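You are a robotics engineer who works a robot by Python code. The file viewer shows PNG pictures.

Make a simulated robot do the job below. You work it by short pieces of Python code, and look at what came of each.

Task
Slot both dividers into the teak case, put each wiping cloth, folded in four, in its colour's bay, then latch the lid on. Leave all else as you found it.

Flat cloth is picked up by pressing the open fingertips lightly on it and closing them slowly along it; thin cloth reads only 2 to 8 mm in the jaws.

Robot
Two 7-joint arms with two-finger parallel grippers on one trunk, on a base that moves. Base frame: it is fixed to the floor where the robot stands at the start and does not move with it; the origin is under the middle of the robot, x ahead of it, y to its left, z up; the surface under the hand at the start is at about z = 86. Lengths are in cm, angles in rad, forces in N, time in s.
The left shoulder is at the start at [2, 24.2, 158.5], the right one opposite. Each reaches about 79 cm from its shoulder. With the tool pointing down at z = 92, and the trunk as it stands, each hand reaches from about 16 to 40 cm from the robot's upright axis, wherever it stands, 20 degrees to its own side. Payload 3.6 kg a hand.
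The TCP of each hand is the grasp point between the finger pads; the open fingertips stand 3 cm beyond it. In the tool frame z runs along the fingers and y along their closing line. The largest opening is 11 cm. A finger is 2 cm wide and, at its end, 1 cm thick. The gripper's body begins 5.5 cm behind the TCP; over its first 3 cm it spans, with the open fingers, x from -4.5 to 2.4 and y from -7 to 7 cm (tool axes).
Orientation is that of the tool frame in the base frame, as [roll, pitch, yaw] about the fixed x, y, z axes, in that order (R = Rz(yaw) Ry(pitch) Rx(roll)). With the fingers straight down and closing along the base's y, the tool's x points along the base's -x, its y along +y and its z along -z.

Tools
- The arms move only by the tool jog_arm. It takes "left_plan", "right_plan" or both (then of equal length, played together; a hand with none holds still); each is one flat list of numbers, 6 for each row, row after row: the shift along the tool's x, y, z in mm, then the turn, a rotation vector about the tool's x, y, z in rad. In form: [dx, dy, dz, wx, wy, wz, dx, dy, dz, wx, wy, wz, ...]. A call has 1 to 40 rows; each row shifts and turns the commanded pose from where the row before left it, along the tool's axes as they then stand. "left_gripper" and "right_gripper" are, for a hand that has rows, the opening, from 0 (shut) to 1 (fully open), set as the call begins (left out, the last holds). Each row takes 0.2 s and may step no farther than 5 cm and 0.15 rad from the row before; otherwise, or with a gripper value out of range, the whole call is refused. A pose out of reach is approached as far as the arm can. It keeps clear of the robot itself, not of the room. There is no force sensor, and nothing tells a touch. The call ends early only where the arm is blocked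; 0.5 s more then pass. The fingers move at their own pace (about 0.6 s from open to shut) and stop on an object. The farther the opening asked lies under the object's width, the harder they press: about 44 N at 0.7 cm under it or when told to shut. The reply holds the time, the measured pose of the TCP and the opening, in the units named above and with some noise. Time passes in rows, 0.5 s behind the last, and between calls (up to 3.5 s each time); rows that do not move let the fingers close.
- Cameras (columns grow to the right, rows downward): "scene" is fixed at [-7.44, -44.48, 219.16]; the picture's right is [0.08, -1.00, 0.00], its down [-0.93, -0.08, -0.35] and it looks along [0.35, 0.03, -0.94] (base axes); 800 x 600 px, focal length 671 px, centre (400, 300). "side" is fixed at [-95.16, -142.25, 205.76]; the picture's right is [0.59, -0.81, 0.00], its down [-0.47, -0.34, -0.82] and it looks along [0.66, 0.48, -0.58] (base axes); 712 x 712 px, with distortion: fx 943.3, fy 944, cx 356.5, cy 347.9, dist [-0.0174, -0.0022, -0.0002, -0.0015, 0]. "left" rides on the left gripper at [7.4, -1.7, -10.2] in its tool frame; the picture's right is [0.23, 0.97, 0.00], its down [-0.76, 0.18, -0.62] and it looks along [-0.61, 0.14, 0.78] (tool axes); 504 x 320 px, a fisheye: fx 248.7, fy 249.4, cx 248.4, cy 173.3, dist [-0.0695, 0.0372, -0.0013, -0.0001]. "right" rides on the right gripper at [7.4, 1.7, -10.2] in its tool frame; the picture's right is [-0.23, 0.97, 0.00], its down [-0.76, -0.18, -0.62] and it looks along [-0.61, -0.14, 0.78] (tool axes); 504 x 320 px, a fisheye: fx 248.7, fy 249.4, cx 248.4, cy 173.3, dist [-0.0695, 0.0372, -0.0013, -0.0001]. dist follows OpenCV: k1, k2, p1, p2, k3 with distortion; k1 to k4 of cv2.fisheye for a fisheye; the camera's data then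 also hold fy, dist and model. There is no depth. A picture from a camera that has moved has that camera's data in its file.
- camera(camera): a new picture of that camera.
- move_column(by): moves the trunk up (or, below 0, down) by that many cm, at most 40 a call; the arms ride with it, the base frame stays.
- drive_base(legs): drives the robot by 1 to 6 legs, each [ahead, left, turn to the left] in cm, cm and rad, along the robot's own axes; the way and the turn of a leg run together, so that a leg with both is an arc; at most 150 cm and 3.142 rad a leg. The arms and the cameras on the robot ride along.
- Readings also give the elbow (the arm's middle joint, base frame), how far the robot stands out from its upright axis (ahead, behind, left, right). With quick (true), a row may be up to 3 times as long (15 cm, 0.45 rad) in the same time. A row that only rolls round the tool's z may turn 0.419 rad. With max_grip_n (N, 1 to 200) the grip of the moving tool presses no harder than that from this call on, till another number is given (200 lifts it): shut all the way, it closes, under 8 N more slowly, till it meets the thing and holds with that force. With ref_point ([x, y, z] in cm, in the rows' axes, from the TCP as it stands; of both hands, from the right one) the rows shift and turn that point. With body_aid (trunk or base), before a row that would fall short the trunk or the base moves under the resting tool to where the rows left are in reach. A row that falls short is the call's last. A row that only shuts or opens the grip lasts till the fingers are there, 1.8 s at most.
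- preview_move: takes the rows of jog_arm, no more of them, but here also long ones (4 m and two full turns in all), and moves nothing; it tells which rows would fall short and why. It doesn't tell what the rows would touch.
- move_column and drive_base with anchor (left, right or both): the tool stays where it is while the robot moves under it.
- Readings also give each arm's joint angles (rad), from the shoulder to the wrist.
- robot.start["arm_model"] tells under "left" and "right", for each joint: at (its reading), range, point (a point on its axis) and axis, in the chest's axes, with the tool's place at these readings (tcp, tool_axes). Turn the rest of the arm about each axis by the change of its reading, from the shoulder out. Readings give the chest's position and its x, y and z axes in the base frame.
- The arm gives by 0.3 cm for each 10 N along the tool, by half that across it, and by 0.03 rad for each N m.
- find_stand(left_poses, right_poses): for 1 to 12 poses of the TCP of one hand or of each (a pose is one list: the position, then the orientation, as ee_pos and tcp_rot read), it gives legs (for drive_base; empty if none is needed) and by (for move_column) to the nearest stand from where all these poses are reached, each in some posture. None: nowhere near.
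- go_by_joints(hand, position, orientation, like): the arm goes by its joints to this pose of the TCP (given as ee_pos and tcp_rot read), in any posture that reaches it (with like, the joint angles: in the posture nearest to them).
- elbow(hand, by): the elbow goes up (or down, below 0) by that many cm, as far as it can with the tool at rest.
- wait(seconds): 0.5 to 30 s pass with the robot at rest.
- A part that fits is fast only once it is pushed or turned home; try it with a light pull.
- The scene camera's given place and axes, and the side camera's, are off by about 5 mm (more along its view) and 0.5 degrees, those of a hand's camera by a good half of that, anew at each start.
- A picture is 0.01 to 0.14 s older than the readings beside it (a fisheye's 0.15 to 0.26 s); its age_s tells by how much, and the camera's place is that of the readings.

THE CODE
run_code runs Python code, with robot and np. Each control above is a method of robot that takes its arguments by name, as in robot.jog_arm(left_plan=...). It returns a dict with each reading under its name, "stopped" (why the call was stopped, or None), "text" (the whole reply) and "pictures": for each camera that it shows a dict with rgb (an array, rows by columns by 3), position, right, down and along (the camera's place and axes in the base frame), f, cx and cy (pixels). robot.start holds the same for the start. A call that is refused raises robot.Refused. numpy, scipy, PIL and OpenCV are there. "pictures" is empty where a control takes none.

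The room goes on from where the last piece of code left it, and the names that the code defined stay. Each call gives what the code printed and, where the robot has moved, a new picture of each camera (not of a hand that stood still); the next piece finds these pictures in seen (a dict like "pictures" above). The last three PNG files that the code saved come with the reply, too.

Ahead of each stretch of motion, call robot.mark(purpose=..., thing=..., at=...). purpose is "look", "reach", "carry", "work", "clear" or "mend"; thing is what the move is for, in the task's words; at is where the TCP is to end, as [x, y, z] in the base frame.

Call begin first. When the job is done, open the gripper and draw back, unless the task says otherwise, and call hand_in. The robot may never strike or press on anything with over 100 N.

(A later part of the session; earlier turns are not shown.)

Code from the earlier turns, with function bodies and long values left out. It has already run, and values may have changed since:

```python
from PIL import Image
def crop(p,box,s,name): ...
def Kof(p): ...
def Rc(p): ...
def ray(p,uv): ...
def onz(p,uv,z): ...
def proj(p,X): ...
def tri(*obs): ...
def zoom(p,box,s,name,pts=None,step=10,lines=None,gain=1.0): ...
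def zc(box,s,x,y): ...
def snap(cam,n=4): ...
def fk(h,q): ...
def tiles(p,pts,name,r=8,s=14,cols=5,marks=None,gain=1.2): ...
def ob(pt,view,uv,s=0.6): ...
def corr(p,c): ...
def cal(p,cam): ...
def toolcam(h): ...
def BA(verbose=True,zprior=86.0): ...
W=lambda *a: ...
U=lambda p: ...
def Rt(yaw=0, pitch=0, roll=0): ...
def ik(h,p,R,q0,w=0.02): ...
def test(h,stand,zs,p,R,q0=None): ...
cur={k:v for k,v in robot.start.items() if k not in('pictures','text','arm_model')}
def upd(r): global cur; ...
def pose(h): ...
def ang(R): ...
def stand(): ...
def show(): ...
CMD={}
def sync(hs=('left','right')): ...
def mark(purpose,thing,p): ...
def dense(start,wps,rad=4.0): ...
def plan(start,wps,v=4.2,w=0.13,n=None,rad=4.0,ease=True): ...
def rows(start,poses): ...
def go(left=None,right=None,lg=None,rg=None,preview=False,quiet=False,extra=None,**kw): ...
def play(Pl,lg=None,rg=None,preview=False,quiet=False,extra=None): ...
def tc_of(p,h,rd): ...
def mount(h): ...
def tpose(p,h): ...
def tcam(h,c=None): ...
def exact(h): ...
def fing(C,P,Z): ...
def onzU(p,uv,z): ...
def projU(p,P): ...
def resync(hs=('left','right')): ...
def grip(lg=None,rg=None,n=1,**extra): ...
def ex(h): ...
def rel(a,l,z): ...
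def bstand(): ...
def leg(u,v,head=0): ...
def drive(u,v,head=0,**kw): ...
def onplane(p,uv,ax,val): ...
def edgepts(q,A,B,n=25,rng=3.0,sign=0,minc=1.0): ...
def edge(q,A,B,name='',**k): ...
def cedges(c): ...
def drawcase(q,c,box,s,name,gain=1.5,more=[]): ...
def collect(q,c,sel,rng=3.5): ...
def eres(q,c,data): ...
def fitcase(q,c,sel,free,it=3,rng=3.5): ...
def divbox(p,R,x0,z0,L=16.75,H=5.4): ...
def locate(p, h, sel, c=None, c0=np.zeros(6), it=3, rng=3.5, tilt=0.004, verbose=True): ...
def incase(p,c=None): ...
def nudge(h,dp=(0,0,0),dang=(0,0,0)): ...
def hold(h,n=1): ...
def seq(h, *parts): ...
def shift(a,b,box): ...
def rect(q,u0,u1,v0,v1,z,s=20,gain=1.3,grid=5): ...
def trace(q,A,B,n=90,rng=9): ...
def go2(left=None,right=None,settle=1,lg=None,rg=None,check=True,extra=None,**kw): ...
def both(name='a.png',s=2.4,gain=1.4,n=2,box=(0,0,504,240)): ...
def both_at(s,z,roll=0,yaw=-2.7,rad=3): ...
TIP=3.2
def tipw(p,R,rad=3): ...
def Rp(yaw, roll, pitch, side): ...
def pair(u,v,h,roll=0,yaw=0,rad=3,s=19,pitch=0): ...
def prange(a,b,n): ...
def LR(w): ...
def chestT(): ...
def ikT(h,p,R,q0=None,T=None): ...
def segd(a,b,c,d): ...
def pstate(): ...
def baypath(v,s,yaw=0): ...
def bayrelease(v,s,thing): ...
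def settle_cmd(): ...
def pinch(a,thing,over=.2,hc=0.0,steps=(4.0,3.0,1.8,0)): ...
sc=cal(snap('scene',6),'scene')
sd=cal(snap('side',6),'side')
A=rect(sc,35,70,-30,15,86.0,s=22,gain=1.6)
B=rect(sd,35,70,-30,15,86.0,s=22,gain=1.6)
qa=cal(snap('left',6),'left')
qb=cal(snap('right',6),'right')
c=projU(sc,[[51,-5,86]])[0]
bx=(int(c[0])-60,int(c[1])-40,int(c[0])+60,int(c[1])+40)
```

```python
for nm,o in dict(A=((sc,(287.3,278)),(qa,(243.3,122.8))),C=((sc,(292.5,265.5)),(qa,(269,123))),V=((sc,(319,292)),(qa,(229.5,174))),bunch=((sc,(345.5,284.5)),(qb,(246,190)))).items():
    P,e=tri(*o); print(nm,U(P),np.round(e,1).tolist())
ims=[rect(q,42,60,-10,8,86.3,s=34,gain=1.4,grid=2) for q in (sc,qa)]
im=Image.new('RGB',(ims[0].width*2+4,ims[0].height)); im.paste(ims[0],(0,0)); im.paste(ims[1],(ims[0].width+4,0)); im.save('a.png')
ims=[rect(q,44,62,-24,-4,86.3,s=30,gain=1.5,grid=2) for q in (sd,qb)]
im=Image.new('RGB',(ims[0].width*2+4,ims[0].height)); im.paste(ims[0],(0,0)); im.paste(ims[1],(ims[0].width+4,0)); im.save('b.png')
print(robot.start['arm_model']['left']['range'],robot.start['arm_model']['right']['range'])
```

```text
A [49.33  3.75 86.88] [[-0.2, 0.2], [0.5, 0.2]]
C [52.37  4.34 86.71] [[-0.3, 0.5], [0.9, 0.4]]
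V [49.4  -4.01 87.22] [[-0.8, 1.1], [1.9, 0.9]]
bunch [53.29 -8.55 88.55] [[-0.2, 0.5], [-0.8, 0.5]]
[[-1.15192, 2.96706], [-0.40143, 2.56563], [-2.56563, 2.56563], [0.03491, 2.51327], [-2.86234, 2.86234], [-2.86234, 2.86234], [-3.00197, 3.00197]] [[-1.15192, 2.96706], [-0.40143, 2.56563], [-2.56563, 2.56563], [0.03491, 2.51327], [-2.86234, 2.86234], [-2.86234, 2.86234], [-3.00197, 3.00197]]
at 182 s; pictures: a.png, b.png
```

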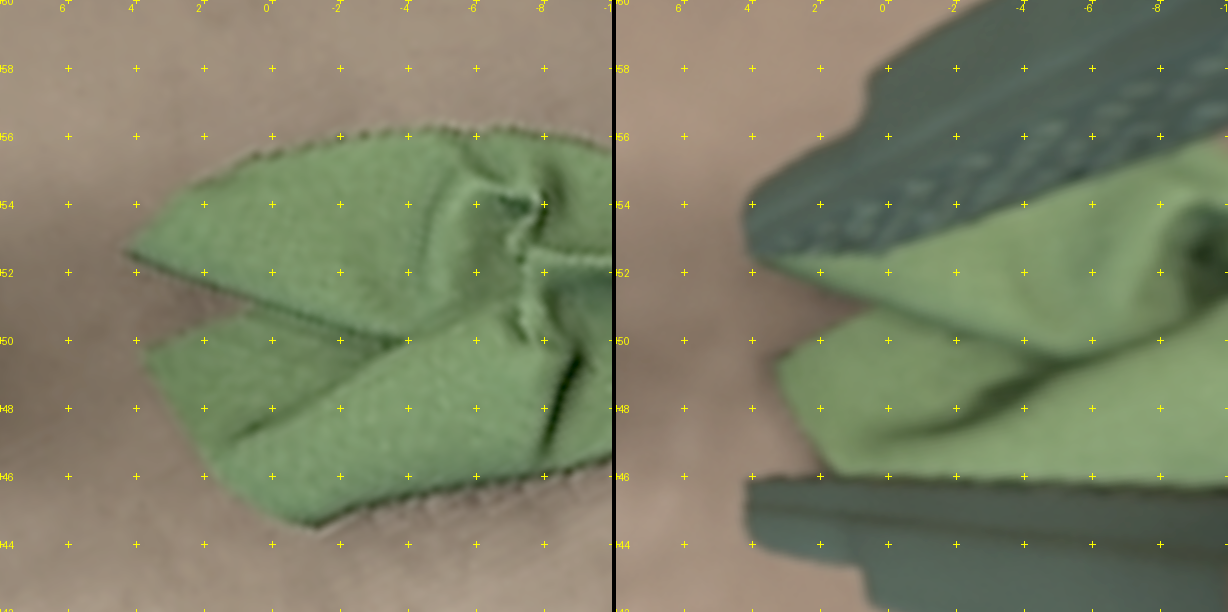

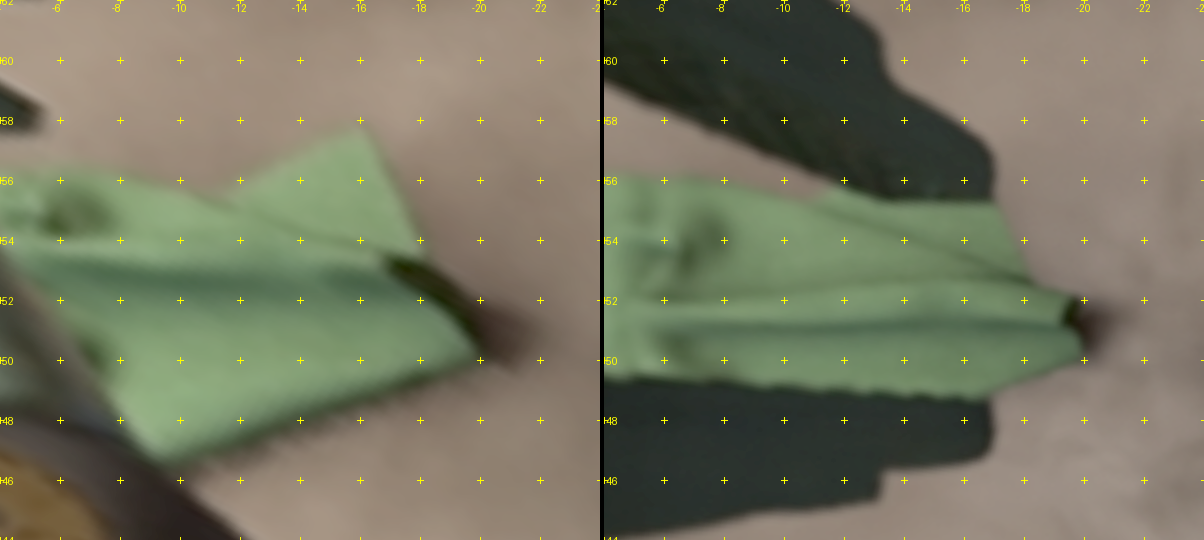

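```python
import os,glob,time
G=globals(); ks=[k for k in G if not k.startswith('_')]
print(ks[-90:])
for k in ks:
    x=G[k]
    if isinstance(x,list) and len(x) and isinstance(x[0],tuple) and len(x[0])==2 and isinstance(x[0][0],tuple):
        print(k); 
        for a_,b_ in x: print('   ',a_[0],ang(a_[1]),b_[0],ang(b_[1]))
    if isinstance(x,dict) and 'u' in x and 'v' in x: print(k,x)
    if isinstance(x,dict) and 'rgb' in x and 'r' in x and x['r'].get('clock',0)>150: print('pic',k,x['rgb'].shape,x['r']['clock'])
print(sorted([(round(time.time()-os.path.getmtime(f)),f) for f in glob.glob('*.png')]))
```

```text
['nudge', 'p_', 'c0_', 'hold', 'seq', 'sel2', 'pa', 'sel3', 'pp', 'x_', 'shift', 'Dn', 'Sn', 'R_', 'N', 'Pl', 'selR', 'xR', 'zstopR', 'rect', 'trace', 'zc_', 'T', 'i', 's', 'y', 'y_', 'go2', 'both', 'qa', 'qb', 'bb', 'uvs', 'nm', 'w', 'roll', 'dU', 'both_at', 'TIP', 'tipw', 'cen', 'half', 'pair', 'Rp', 'prange', 'LR', 'a0', 's_', 'ph', 'a1', 'chestT', 'ikT', 'segd', 'qq', 'w_', 'a2', 'a3', 'a4', 'S_', 'D_', 'pstate', 'sb', 'o', 'tl', 'baypath', 'bayrelease', 'hd', 'cl', 'cr', 'settle_cmd', 'pinch', 'g0', 'gS', 'w2', 'am', 'b1', 'b2', 'bm', 'W1', 'W2', 'W3', 'inspect', 'f', 'sc', 'sd', 'bx', 'ims', 'glob', 'time', 'G']
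CP {'u': 75.45, 'v': -33.5, 'yaw': 0.1, 'a': 9.45, 'b': 25.55, 't': 0.9, 'zr': 92.59, 'zf': 86.85, 'lu': 7.5, 'lv': 6.98, 'pit': 16.62}
cL {'u': np.float64(75.65942203500379), 'v': np.float64(-33.48784226189987), 'yaw': np.float64(0.2401632935052938), 'a': np.float64(9.575359901039624), 'b': np.float64(25.685590732813054), 't': np.float64(0.9664409060232546), 'zr': 92.59, 'zf': np.float64(86.95234075199298), 'lu': np.float64(7.809988864997627), 'lv': np.float64(7.045793436414304), 'pit': 16.62}
c0 {'u': 75.2, 'v': -33.25, 'yaw': 0.1, 'a': 9.45, 'b': 25.55, 't': 0.9, 'zr': 92.59, 'zf': 86.85, 'lu': 7.5, 'lv': 6.98, 'pit': 16.62}
cS {'u': np.float64(75.23459536956065), 'v': np.float64(-33.206685323045456), 'yaw': np.float64(0.1350612369778776), 'a': np.float64(9.51025854156659), 'b': np.float64(25.660211617506718), 't': np.float64(0.9978877284419488), 'zr': 92.59, 'zf': 86.85, 'lu': np.float64(7.53166554363867), 'lv': np.float64(7.024454124960202), 'pit': np.float64(16.632568769987195)}
CASE {'u': np.float64(75.23459536956065), 'v': np.float64(-33.206685323045456), 'yaw': np.float64(0.1350612369778776), 'a': 9.5, 'b': 25.65, 't': 1.0, 'zr': 92.59, 'zf': 86.85, 'lu': np.float64(7.53166554363867), 'lv': np.float64(7.024454124960202), 'pit': np.float64(16.632568769987195)}
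w
    [59.88 17.3  99.29] [-90.  -0.  -4.] [59.88 -1.9  99.29] [90. -0.  4.]
    [55.28 17.3  97.72] [-90.  -0. -13.] [55.28 -1.9  97.72] [90. -0. 13.]
    [45.3  17.3  90.01] [-90.   0. -32.] [45.3  -1.9  90.01] [90.  0. 32.]
a0 {'u': 46, 'v': 7.7, 'h': 7, 'roll': 6, 'yaw': 0, 's': np.float64(19.2), 'pitch': 0}
a1 {'u': 51.2, 'v': 7.4, 'h': 0.95, 'roll': 0, 'yaw': 89.3, 's': 8, 'pitch': 8}
a2 {'u': 51.2, 'v': 7.4, 'h': 0.05, 'roll': 0, 'yaw': 89.3, 's': 8, 'pitch': 8}
a3 {'u': 51.2, 'v': 7.4, 'h': 12.3, 'roll': 0, 'yaw': 89.3, 's': 8, 'pitch': 8}
a4 {'u': 61, 'v': 7.4, 'h': 18.3, 'roll': 25, 'yaw': 0, 's': 8, 'pitch': 8}
g0 {'u': 48.55, 'v': 7.65, 'h': 0, 'roll': 0, 'yaw': 1.4, 's': 19.2, 'pitch': 0}
w2
    [43.2  17.3  91.17] [-90.  -0. -22.] [43.2  -1.9  91.17] [90. -0. 22.]
    [45.67 17.3  96.18] [-90.  -0.  -6.] [45.67 -1.9  96.18] [90. -0.  6.]
am {'u': 51.2, 'v': 7.4, 'h': 2.2, 'roll': 0, 'yaw': 82, 's': 8.5, 'pitch': 7.5}
b1 {'u': 51.2, 'v': 7.4, 'h': 12.3, 'roll': 0, 'yaw': 89.3, 's': 8, 'pitch': 8}
b2 {'u': 51.5, 'v': 11, 'h': 18.5, 'roll': 0, 'yaw': 0, 's': 8, 'pitch': 8}
bm {'u': 51.2, 'v': 7.4, 'h': 16, 'roll': 0, 'yaw': 80, 's': 8, 'pitch': 8}
W1
    [ 46.82   8.17 105.17] [-10.   8.  -0.] [ 55.58   6.63 105.17] [170.   8.  -0.]
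    [ 47.17   9.76 105.59] [-23.33   8.     0.  ] [ 55.33   6.24 105.59] [156.67   8.    -0.  ]
    [ 47.73  11.25 106.  ] [-36.67   8.    -0.  ] [ 54.87   5.95 106.  ] [143.33   8.    -0.  ]
    [ 48.49  12.61 106.42] [-50.   8.  -0.] [ 54.21   5.79 106.42] [130.   8.   0.]
    [ 49.4   13.77 106.84] [-63.33   8.    -0.  ] [ 53.4    5.83 106.84] [116.67   8.    -0.  ]
    [ 50.42  14.73 107.25] [-76.67   8.    -0.  ] [ 52.48   6.07 107.25] [103.33   8.    -0.  ]
    [ 51.5   15.45 107.67] [-90.   8.  -0.] [ 51.5    6.55 107.67] [90.  8. -0.]
W2
    [ 51.5   12.45 103.67] [-90.   8.  -0.] [ 51.5    3.55 103.67] [90.  8. -0.]
    [51.5   1.45 98.67] [-90.   8.  -0.] [51.5  -7.45 98.67] [90.  8. -0.]
    [51.5  -7.55 90.97] [-90.   8.  -0.] [ 51.5  -16.45  90.97] [90.  8. -0.]
W3
    [51.5  -3.55 95.17] [-90.   8.  -0.] [ 51.5  -12.45  95.17] [90.  8. -0.]
    [51.5  -9.55 90.77] [-90.   8.  -0.] [ 51.5  -18.45  90.77] [90.  8. -0.]
[(19, 'b.png'), (20, 'a.png'), (199, 's.png'), (223, 't.png'), (291, 'c.png')]
at 182 s; pictures: none, as the robot has not moved
```

```python
settle_cmd()
mark('mend','green cloth',(48.5,1.7,89.2))
go2(left=[tipw((48.5,1.7,88.6),Rt(-66),0)],lg=3.6,settle=2,v=3.5)
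qa=cal(snap('left',4),'left')
zoom(qa,(130,20,370,230),4.5,'a.png',step=20,gain=1.4,pts=projU(qa,[[49.33,3.75,86.88],[52.37,4.34,86.71],[48.5,1.7,86]]))
```

```text
left exact [48.61  1.84 91.65] [-66.42  -0.04  -0.06] vs cmd [ 0.11  0.14 -0.15]
   width 3.62
at 184 s; pictures: scene, left, side, a.png
```

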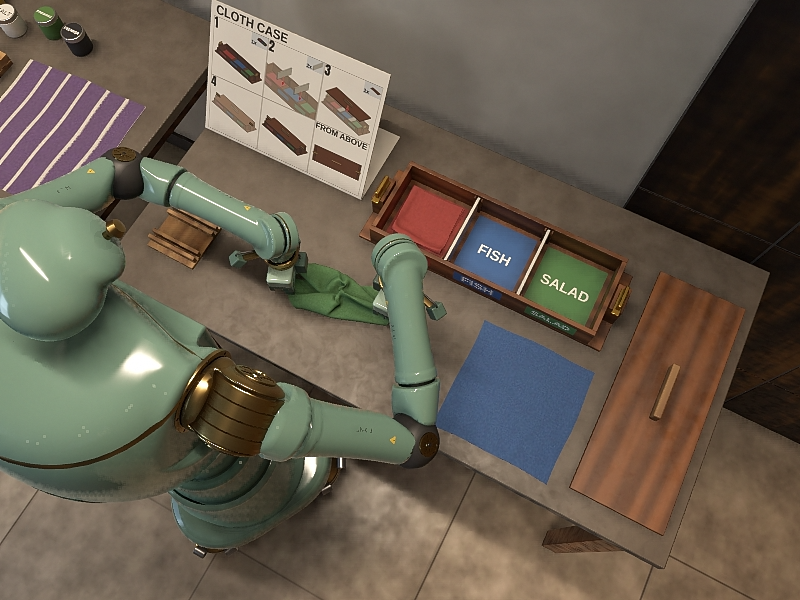

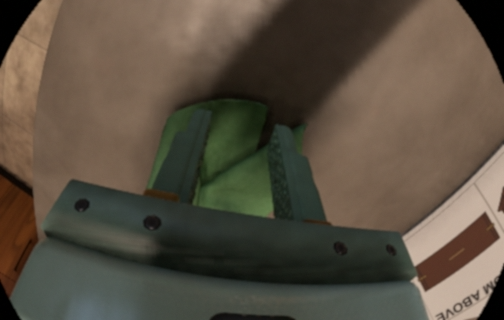

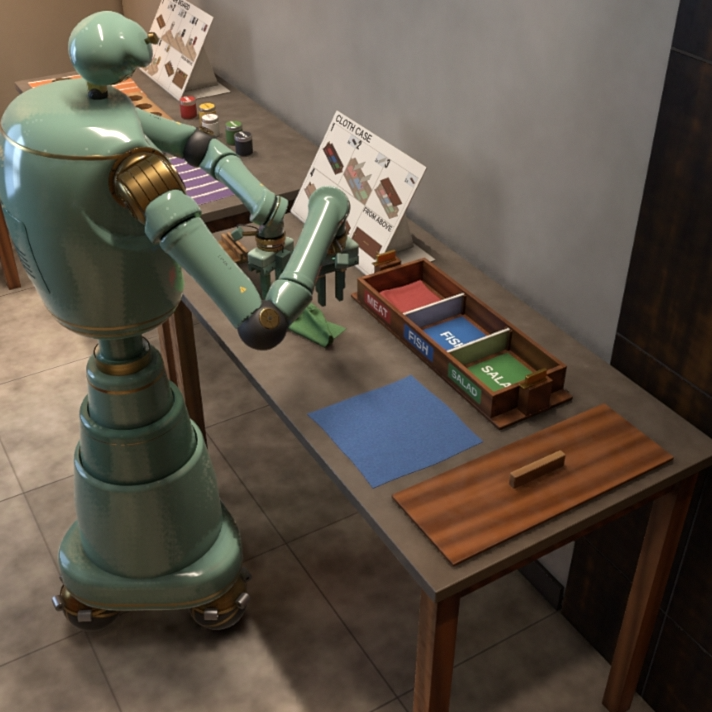

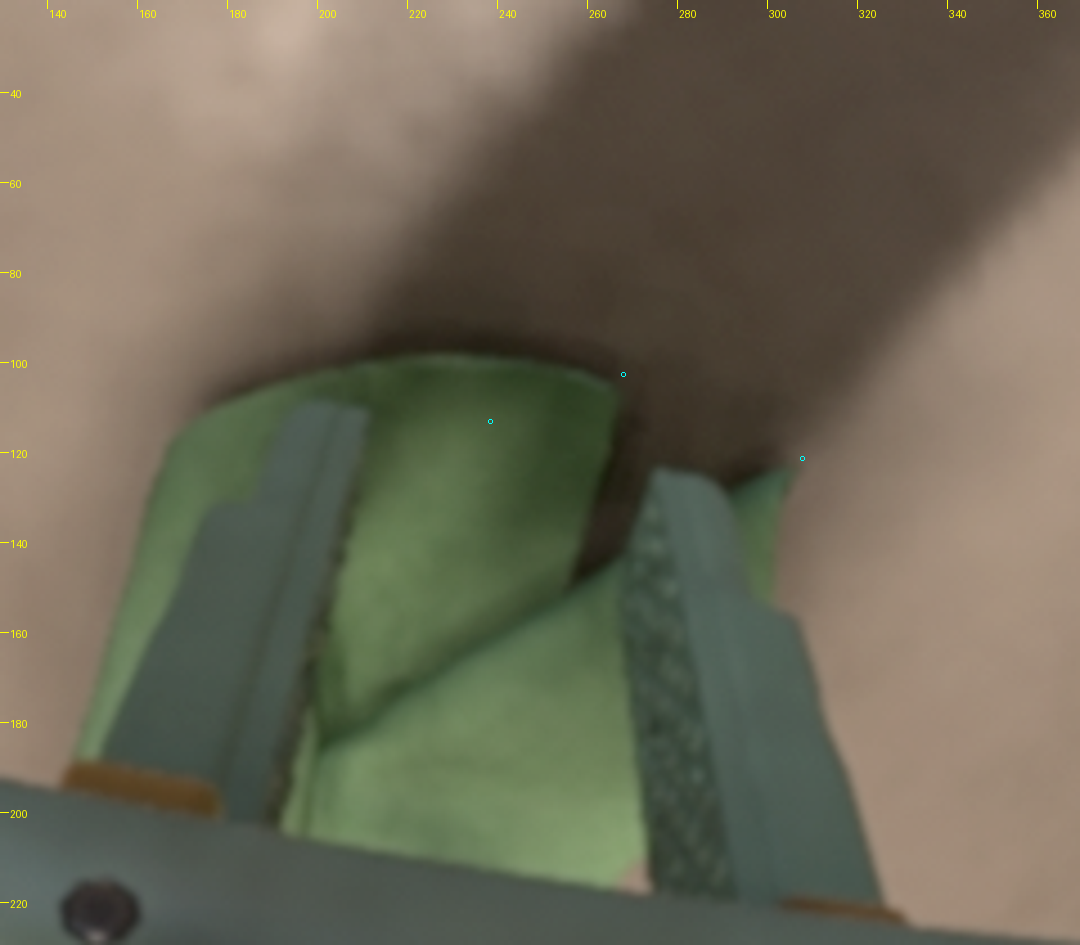

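```python
settle_cmd()
mark('mend','green cloth',(48.55,1.75,89.0))
go2(left=[tipw((48.55,1.8,85.8),Rt(-66),0)],settle=0,n=3,check=False)
for w_ in (2.8,1.6,0): play({'left':hold('left')},lg=w_,quiet=True)
ex('left'); print(cur['left_width'])
qa=cal(snap('left',3),'left')
zoom(qa,(130,20,370,230),4.5,'a.png',step=20,gain=1.5)
```

```text
left exact [48.52  1.87 89.15] [-65.96  -0.1   -0.11] vs cmd [-0.03  0.07  0.15]
   width 3.62
left exact [48.53  1.85 89.15] [-65.96   0.01  -0.15] vs cmd [-0.02  0.05  0.15]
0.24
at 187 s; pictures: scene, left, side, a.png
```

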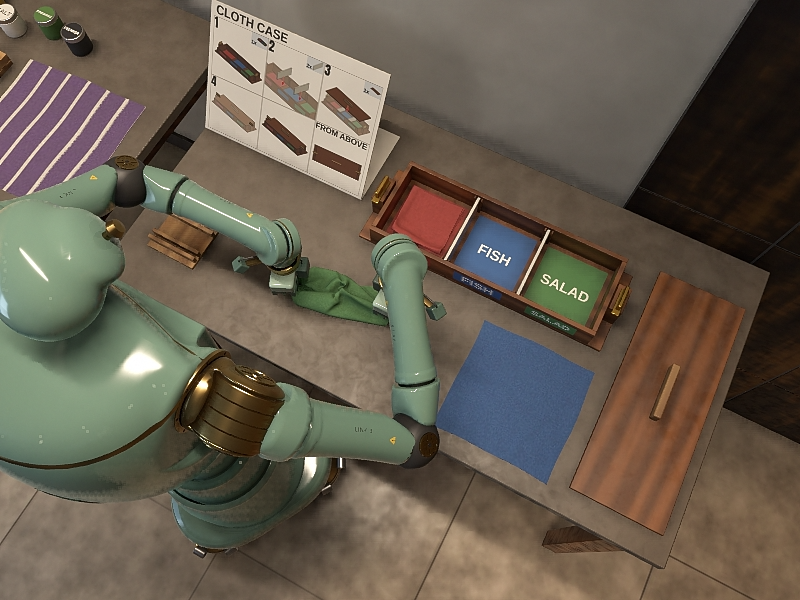

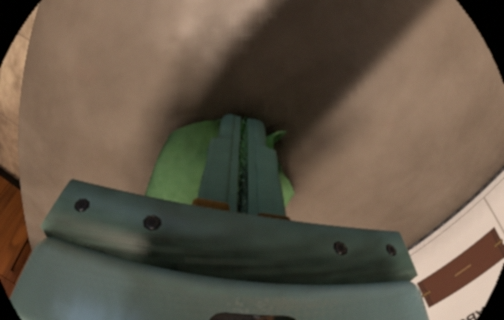

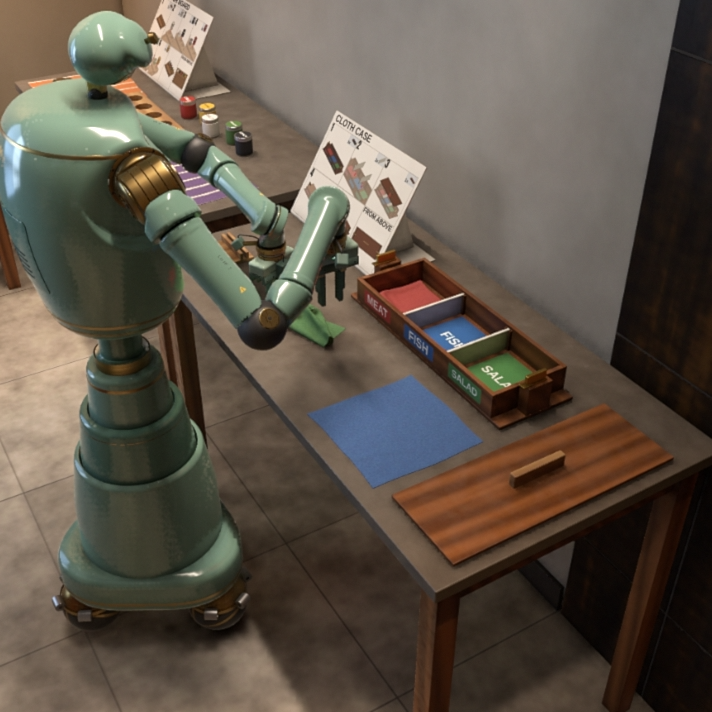

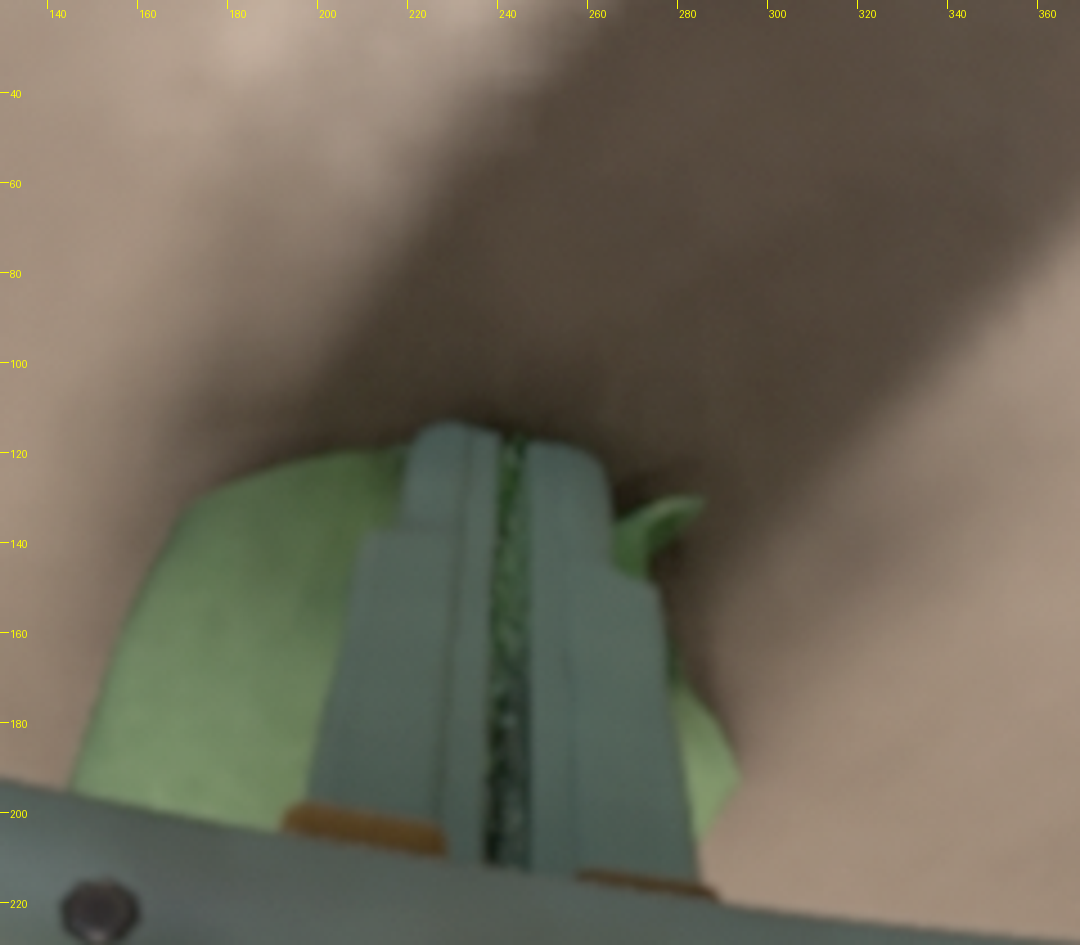

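```python
mark('mend','green cloth',(38,2,93))
go2(left=[tipw((47.6,1.8,88.3),Rt(-62),1.5),tipw((38,2,89.5),Rt(-8),0)],settle=2,v=2.5,w=.14)
sc=cal(snap('scene',5),'scene'); sd=cal(snap('side',5),'side')
A=rect(sc,32,66,-28,14,86.3,s=24,gain=1.6); A.save('s.png')
qa,qb=both('a.png',box=(60,0,444,240),s=2.6)
```

```text
left exact [37.97  2.11 92.85] [-7.67 -0.03 -0.15] vs cmd [-0.03  0.11  0.15]
   width 0.24
at 189 s; pictures: scene, left, side, s.png, a.png
```

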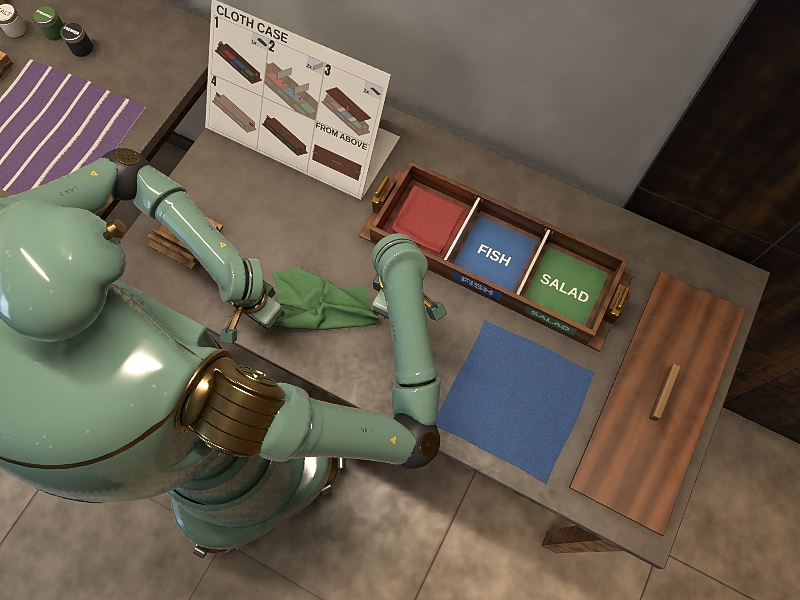

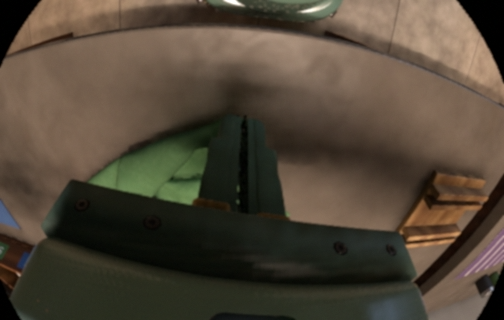

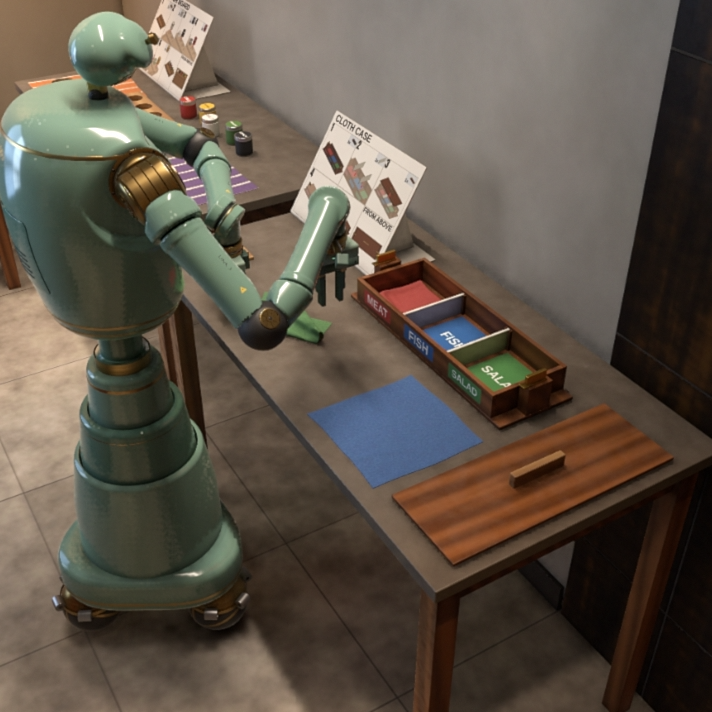

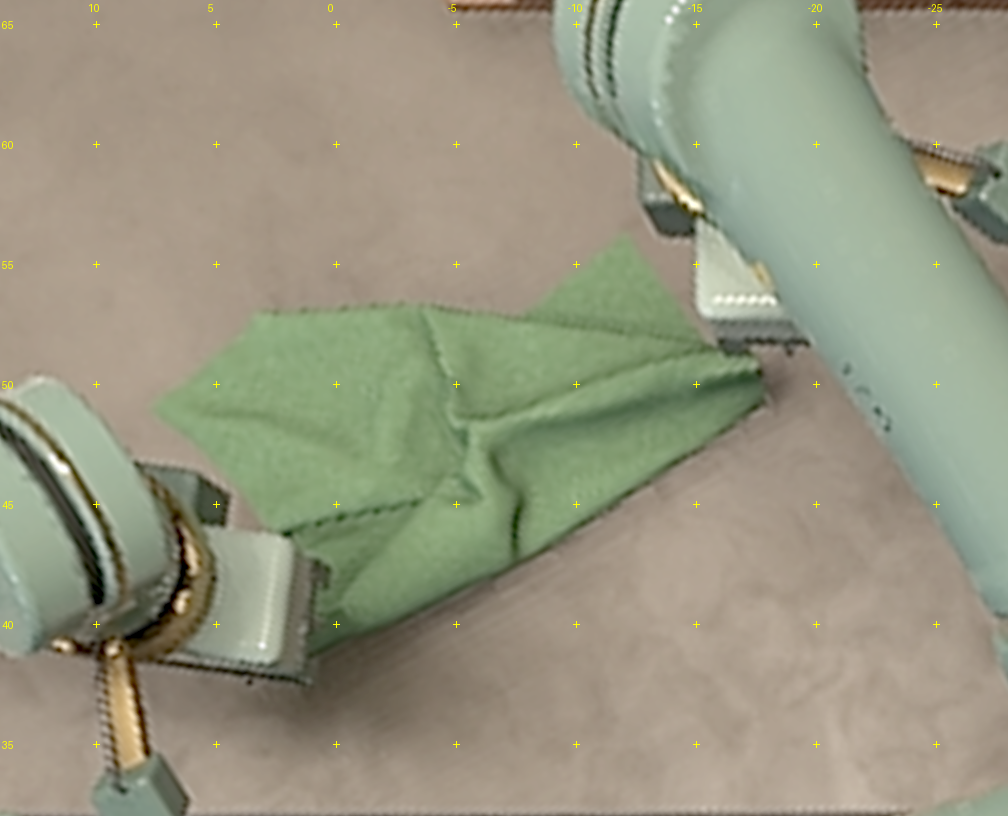

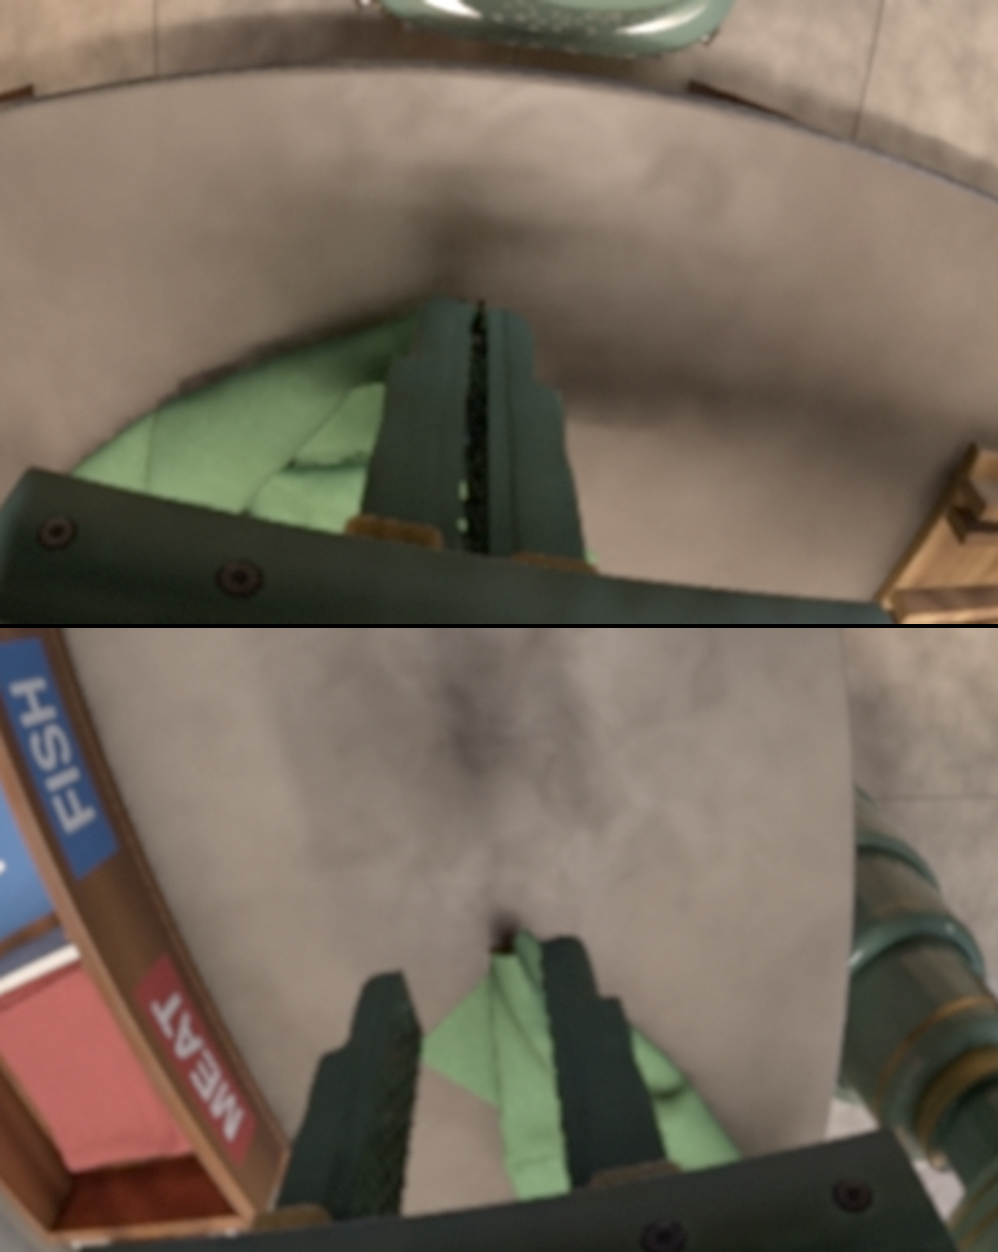

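```python
settle_cmd()
Ct=np.array([49.1,7.7]); e1=np.array([-.72,-.69]); e2=np.array([.69,-.72]); cC=Ct+1.4*e1+2.7*e2; print(cC)
pl,Rl=CMD['left']; tl_=pl+TIP*Rl[:,2]; print(tl_)
L=[tipw(tl_,Rt(-8,14),0)]
Rr=[tipw((54,-4,97),Rt(175,8),6),tipw((cC[0],cC[1],88.3),Rt(224,10),0)]
go(left=L,right=Rr,preview=True,w=.15)
```

```text
[49.95  4.79]
[37.97  2.12 89.65]
17 rows: every row is in reach
at 189 s; pictures: scene, side
```

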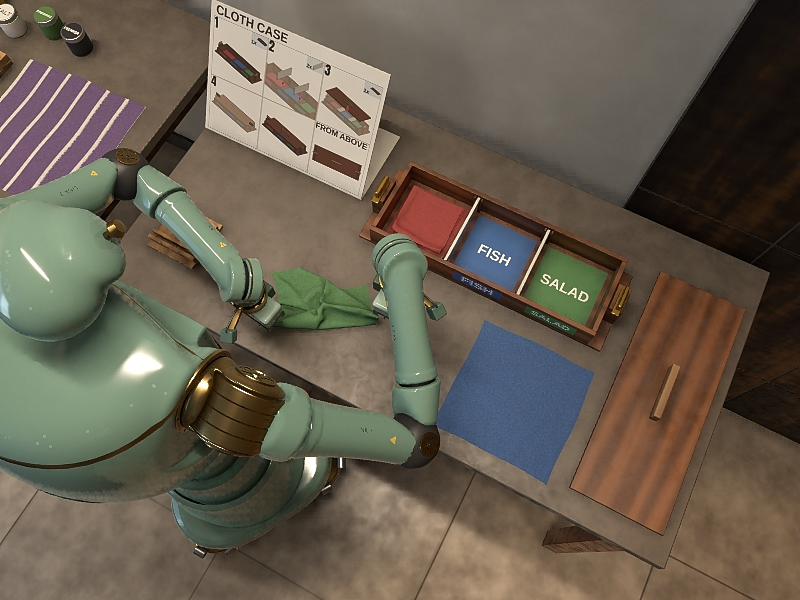

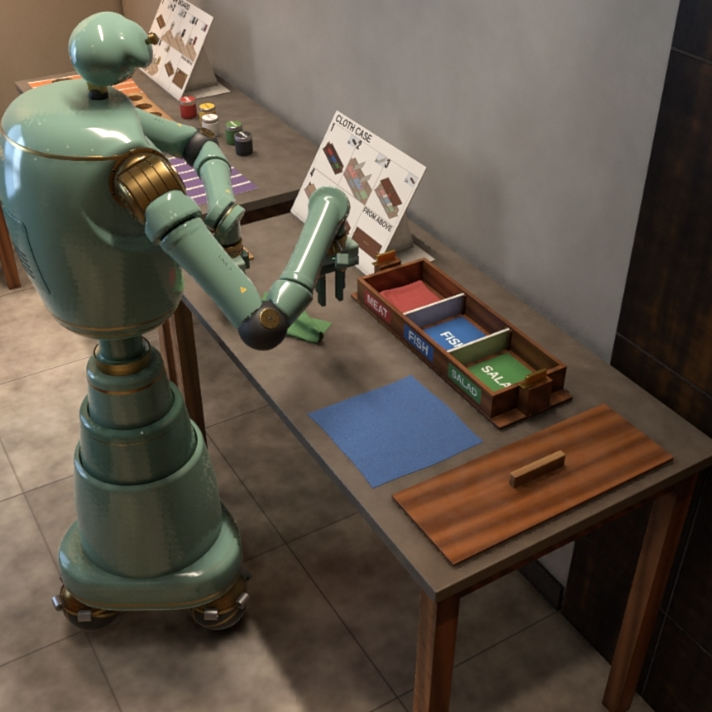

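```python
mark('mend','green cloth',(cC[0],cC[1],89.2))
go2(left=L,right=Rr,rg=3.2,settle=2,w=.15)
qb=cal(snap('right',4),'right')
zoom(qb,(130,20,370,230),4.5,'a.png',step=20,gain=1.6,pts=projU(qb,[[49.1,7.7,86],[cC[0],cC[1],86]]))
rect(qb,42,58,-4,12,85.95,s=40,gain=1.7,grid=2).save('b.png')
```

```text
left exact [37.43  2.11 92.7 ] [-7.94 10.07  0.1 ] vs cmd [ 0.22 -0.11 -0.06]
   width 0.24
right exact [50.31  5.13 91.51] [-135.9     9.93   -0.09] vs cmd [-0.04 -0.05  0.05]
   width 3.23
at 194 s; pictures: scene, right, left, side, a.png, b.png
```

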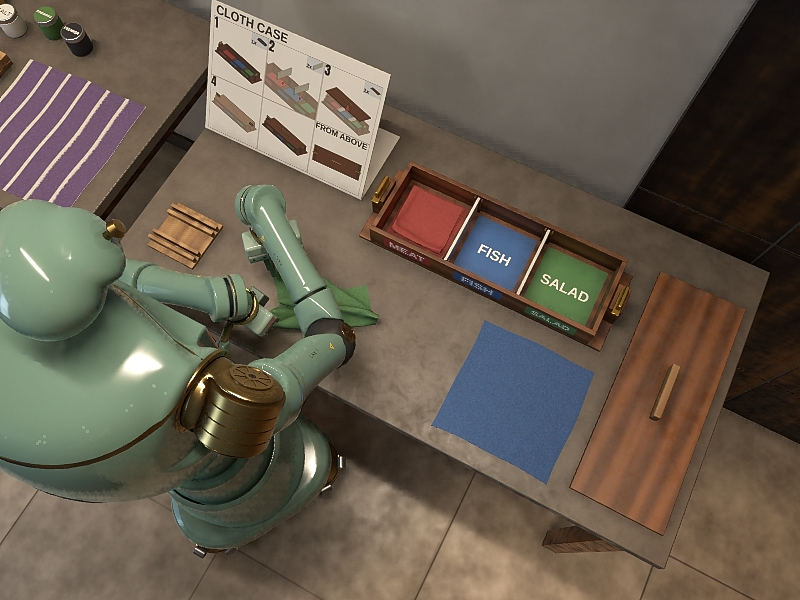

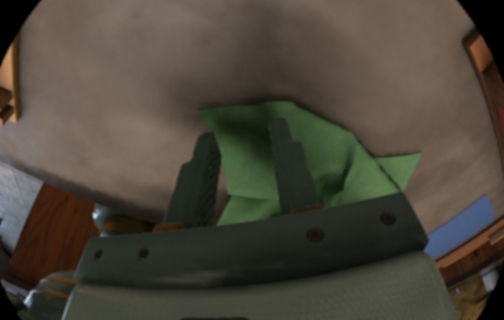

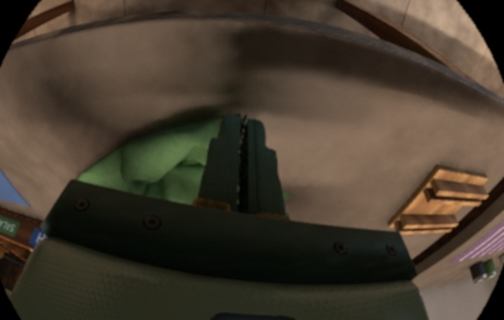

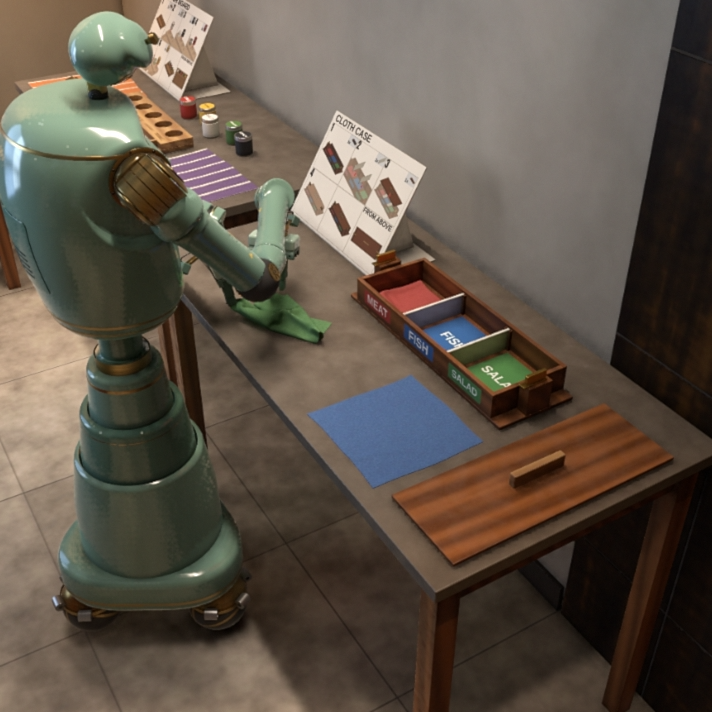

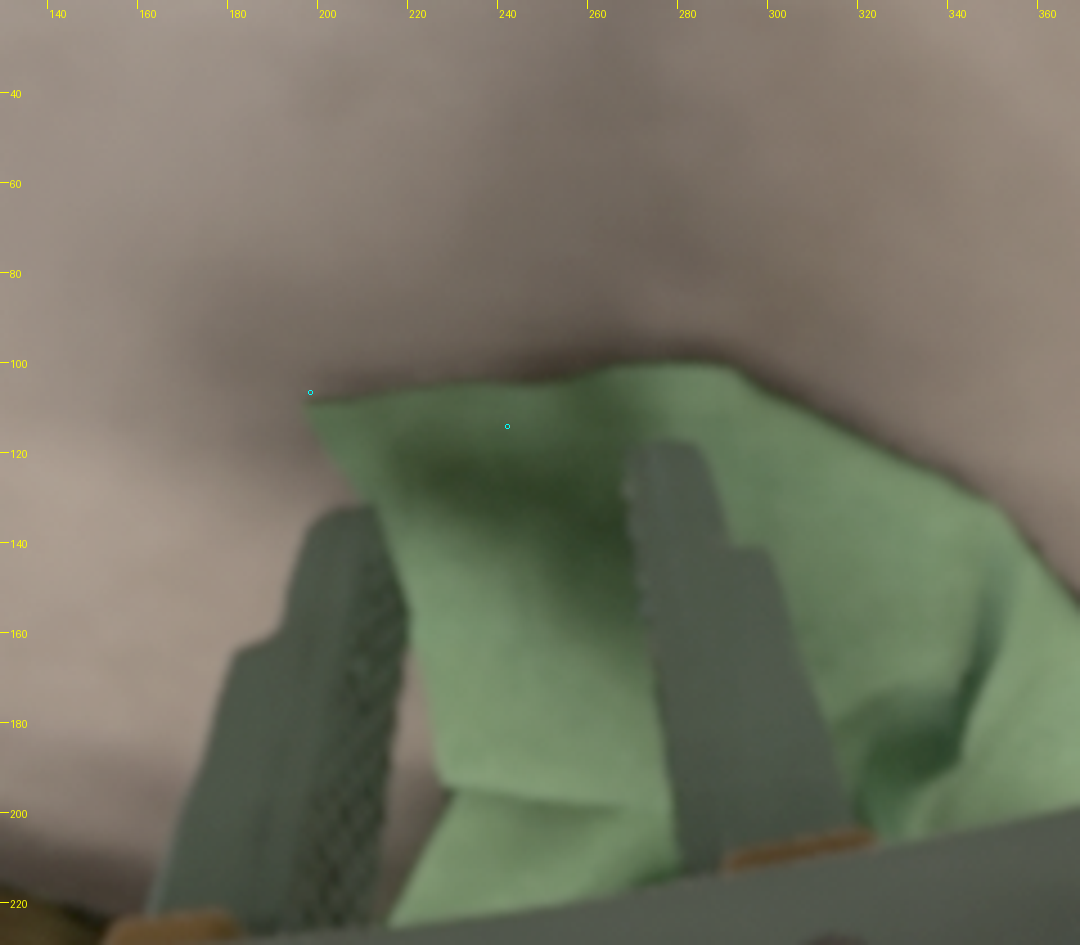

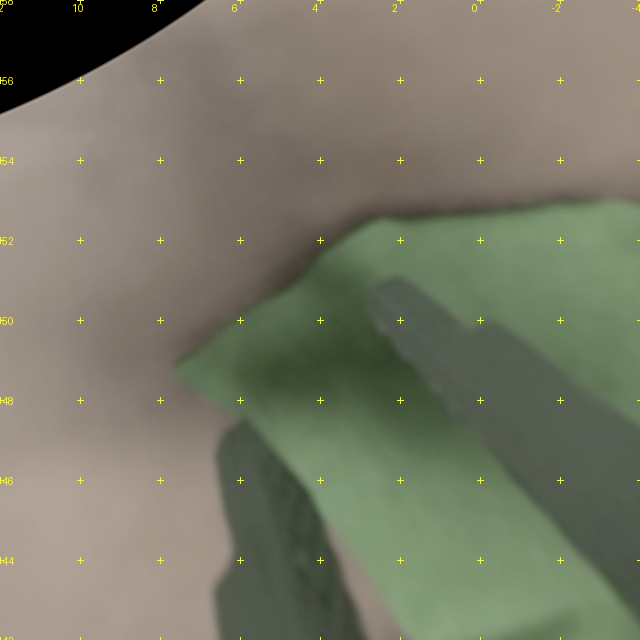

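```python
show()
mark('mend','green cloth',(49.9,5.2,89.1))
go2(right=[tipw((49.5,4.85,85.88),Rt(224,10),0)],rg=2.9,settle=0,n=3)
for w_ in (2.2,1.3,0): play({'right':hold('right')},rg=w_,quiet=True)
ex('right'); print(cur['right_width'])
qb=cal(snap('right',3),'right')
zoom(qb,(130,20,370,230),4.5,'a.png',step=20,gain=1.6)
```

```text
left [37.5   2.04 92.64] [-8.16 10.08 -0.03] w 0.24 q [ 0.44 -0.   -1.28  1.92  1.23 -2.54  2.23] elb [ 29.51  29.45 102.05]
right [50.34  5.17 91.47] [-135.81    9.97    0.03] w 3.23 q [ 0.68  0.08 -0.99  1.54  2.68  2.6  -0.8 ] elb [ 36.7  -16.1  105.72]
chest [ 15.18   8.13 130.74] head 0.18 t 194.1
right exact [49.97  5.06 89.26] [-136.02    9.72   -0.09] vs cmd [ 0.07 -0.18  0.23]
   width 2.93
right exact [49.93  5.25 89.28] [-136.09    9.38   -0.08] vs cmd [0.03 0.01 0.25]
0.38
at 202 s; pictures: scene, right, side, a.png
```

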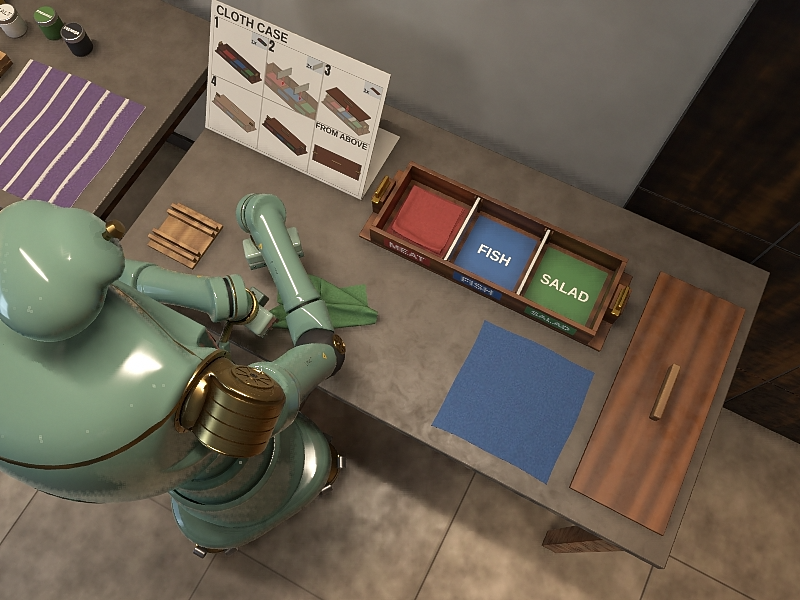

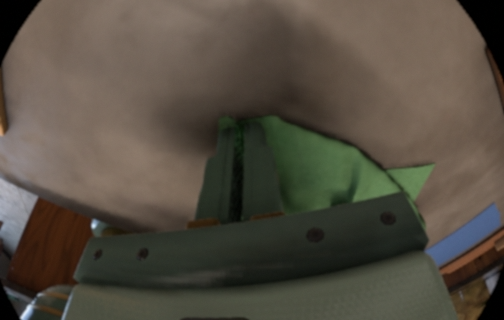

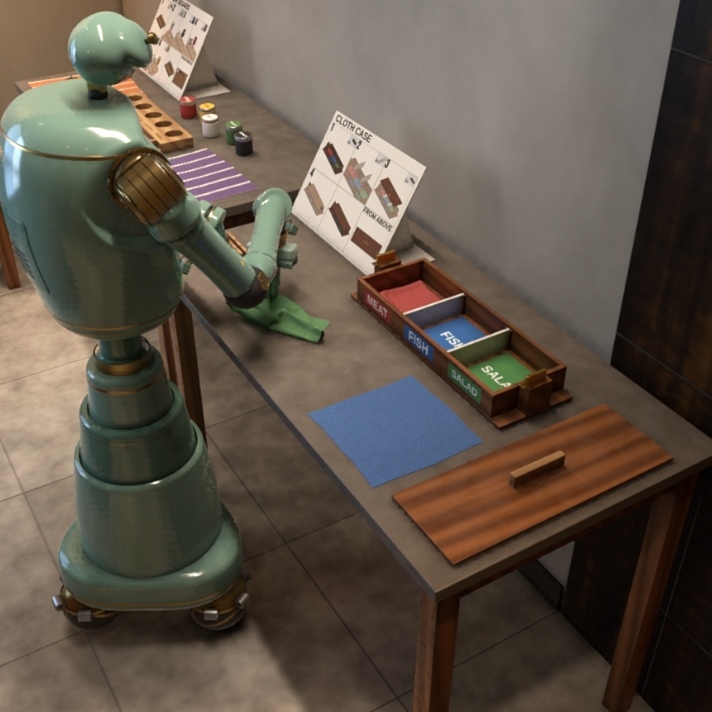

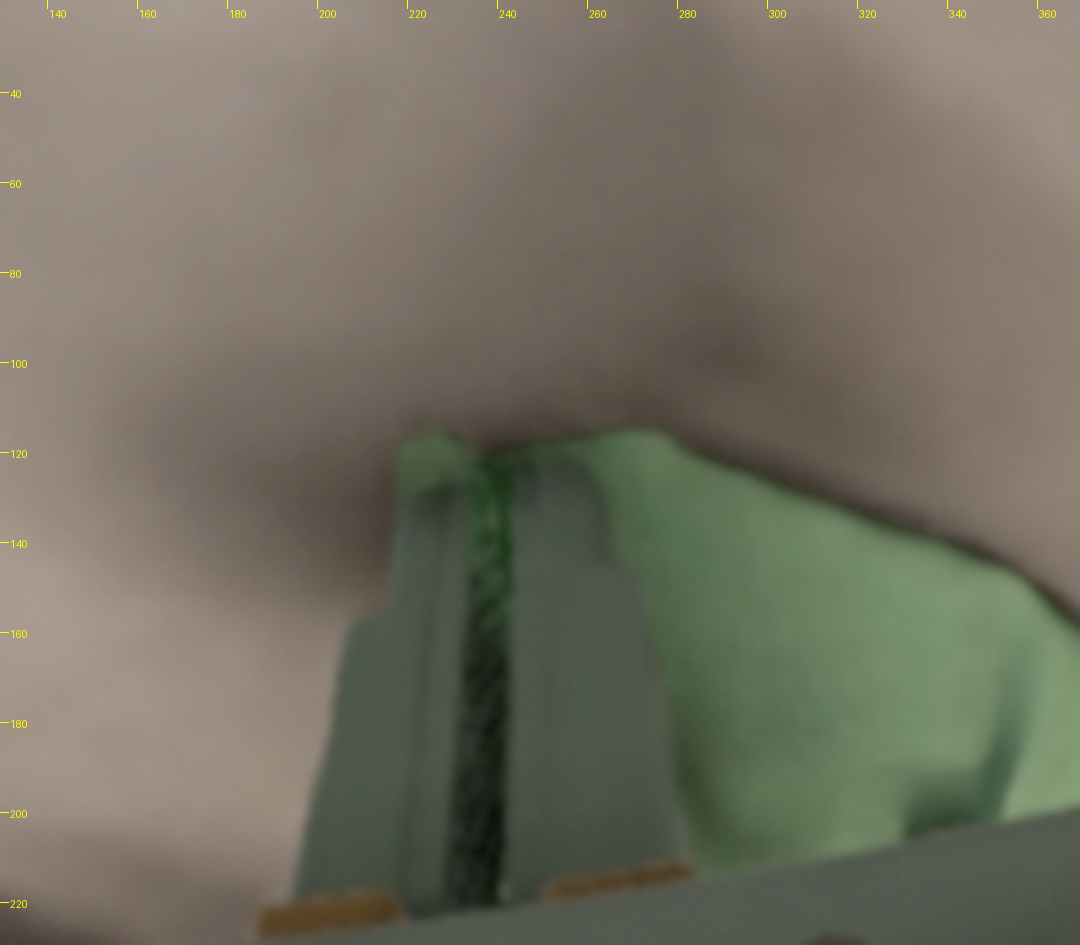

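```python
k0=dict(u=45.5,v=3.5,h=5,roll=0,yaw=97,s=15,pitch=8)
k1=dict(u=50,v=4.5,h=14,roll=0,yaw=72,s=19,pitch=5)
k2=dict(u=60,v=9,h=24.5,roll=15,yaw=0,s=20.3,pitch=3)
w=[pair(**k0),pair(**k1)]+prange(k1,k2,4)
go(**LR(w),preview=True,v=3.0,w=.14)
```

```text
19 rows: every row is in reach
at 202 s; pictures: scene, side
```

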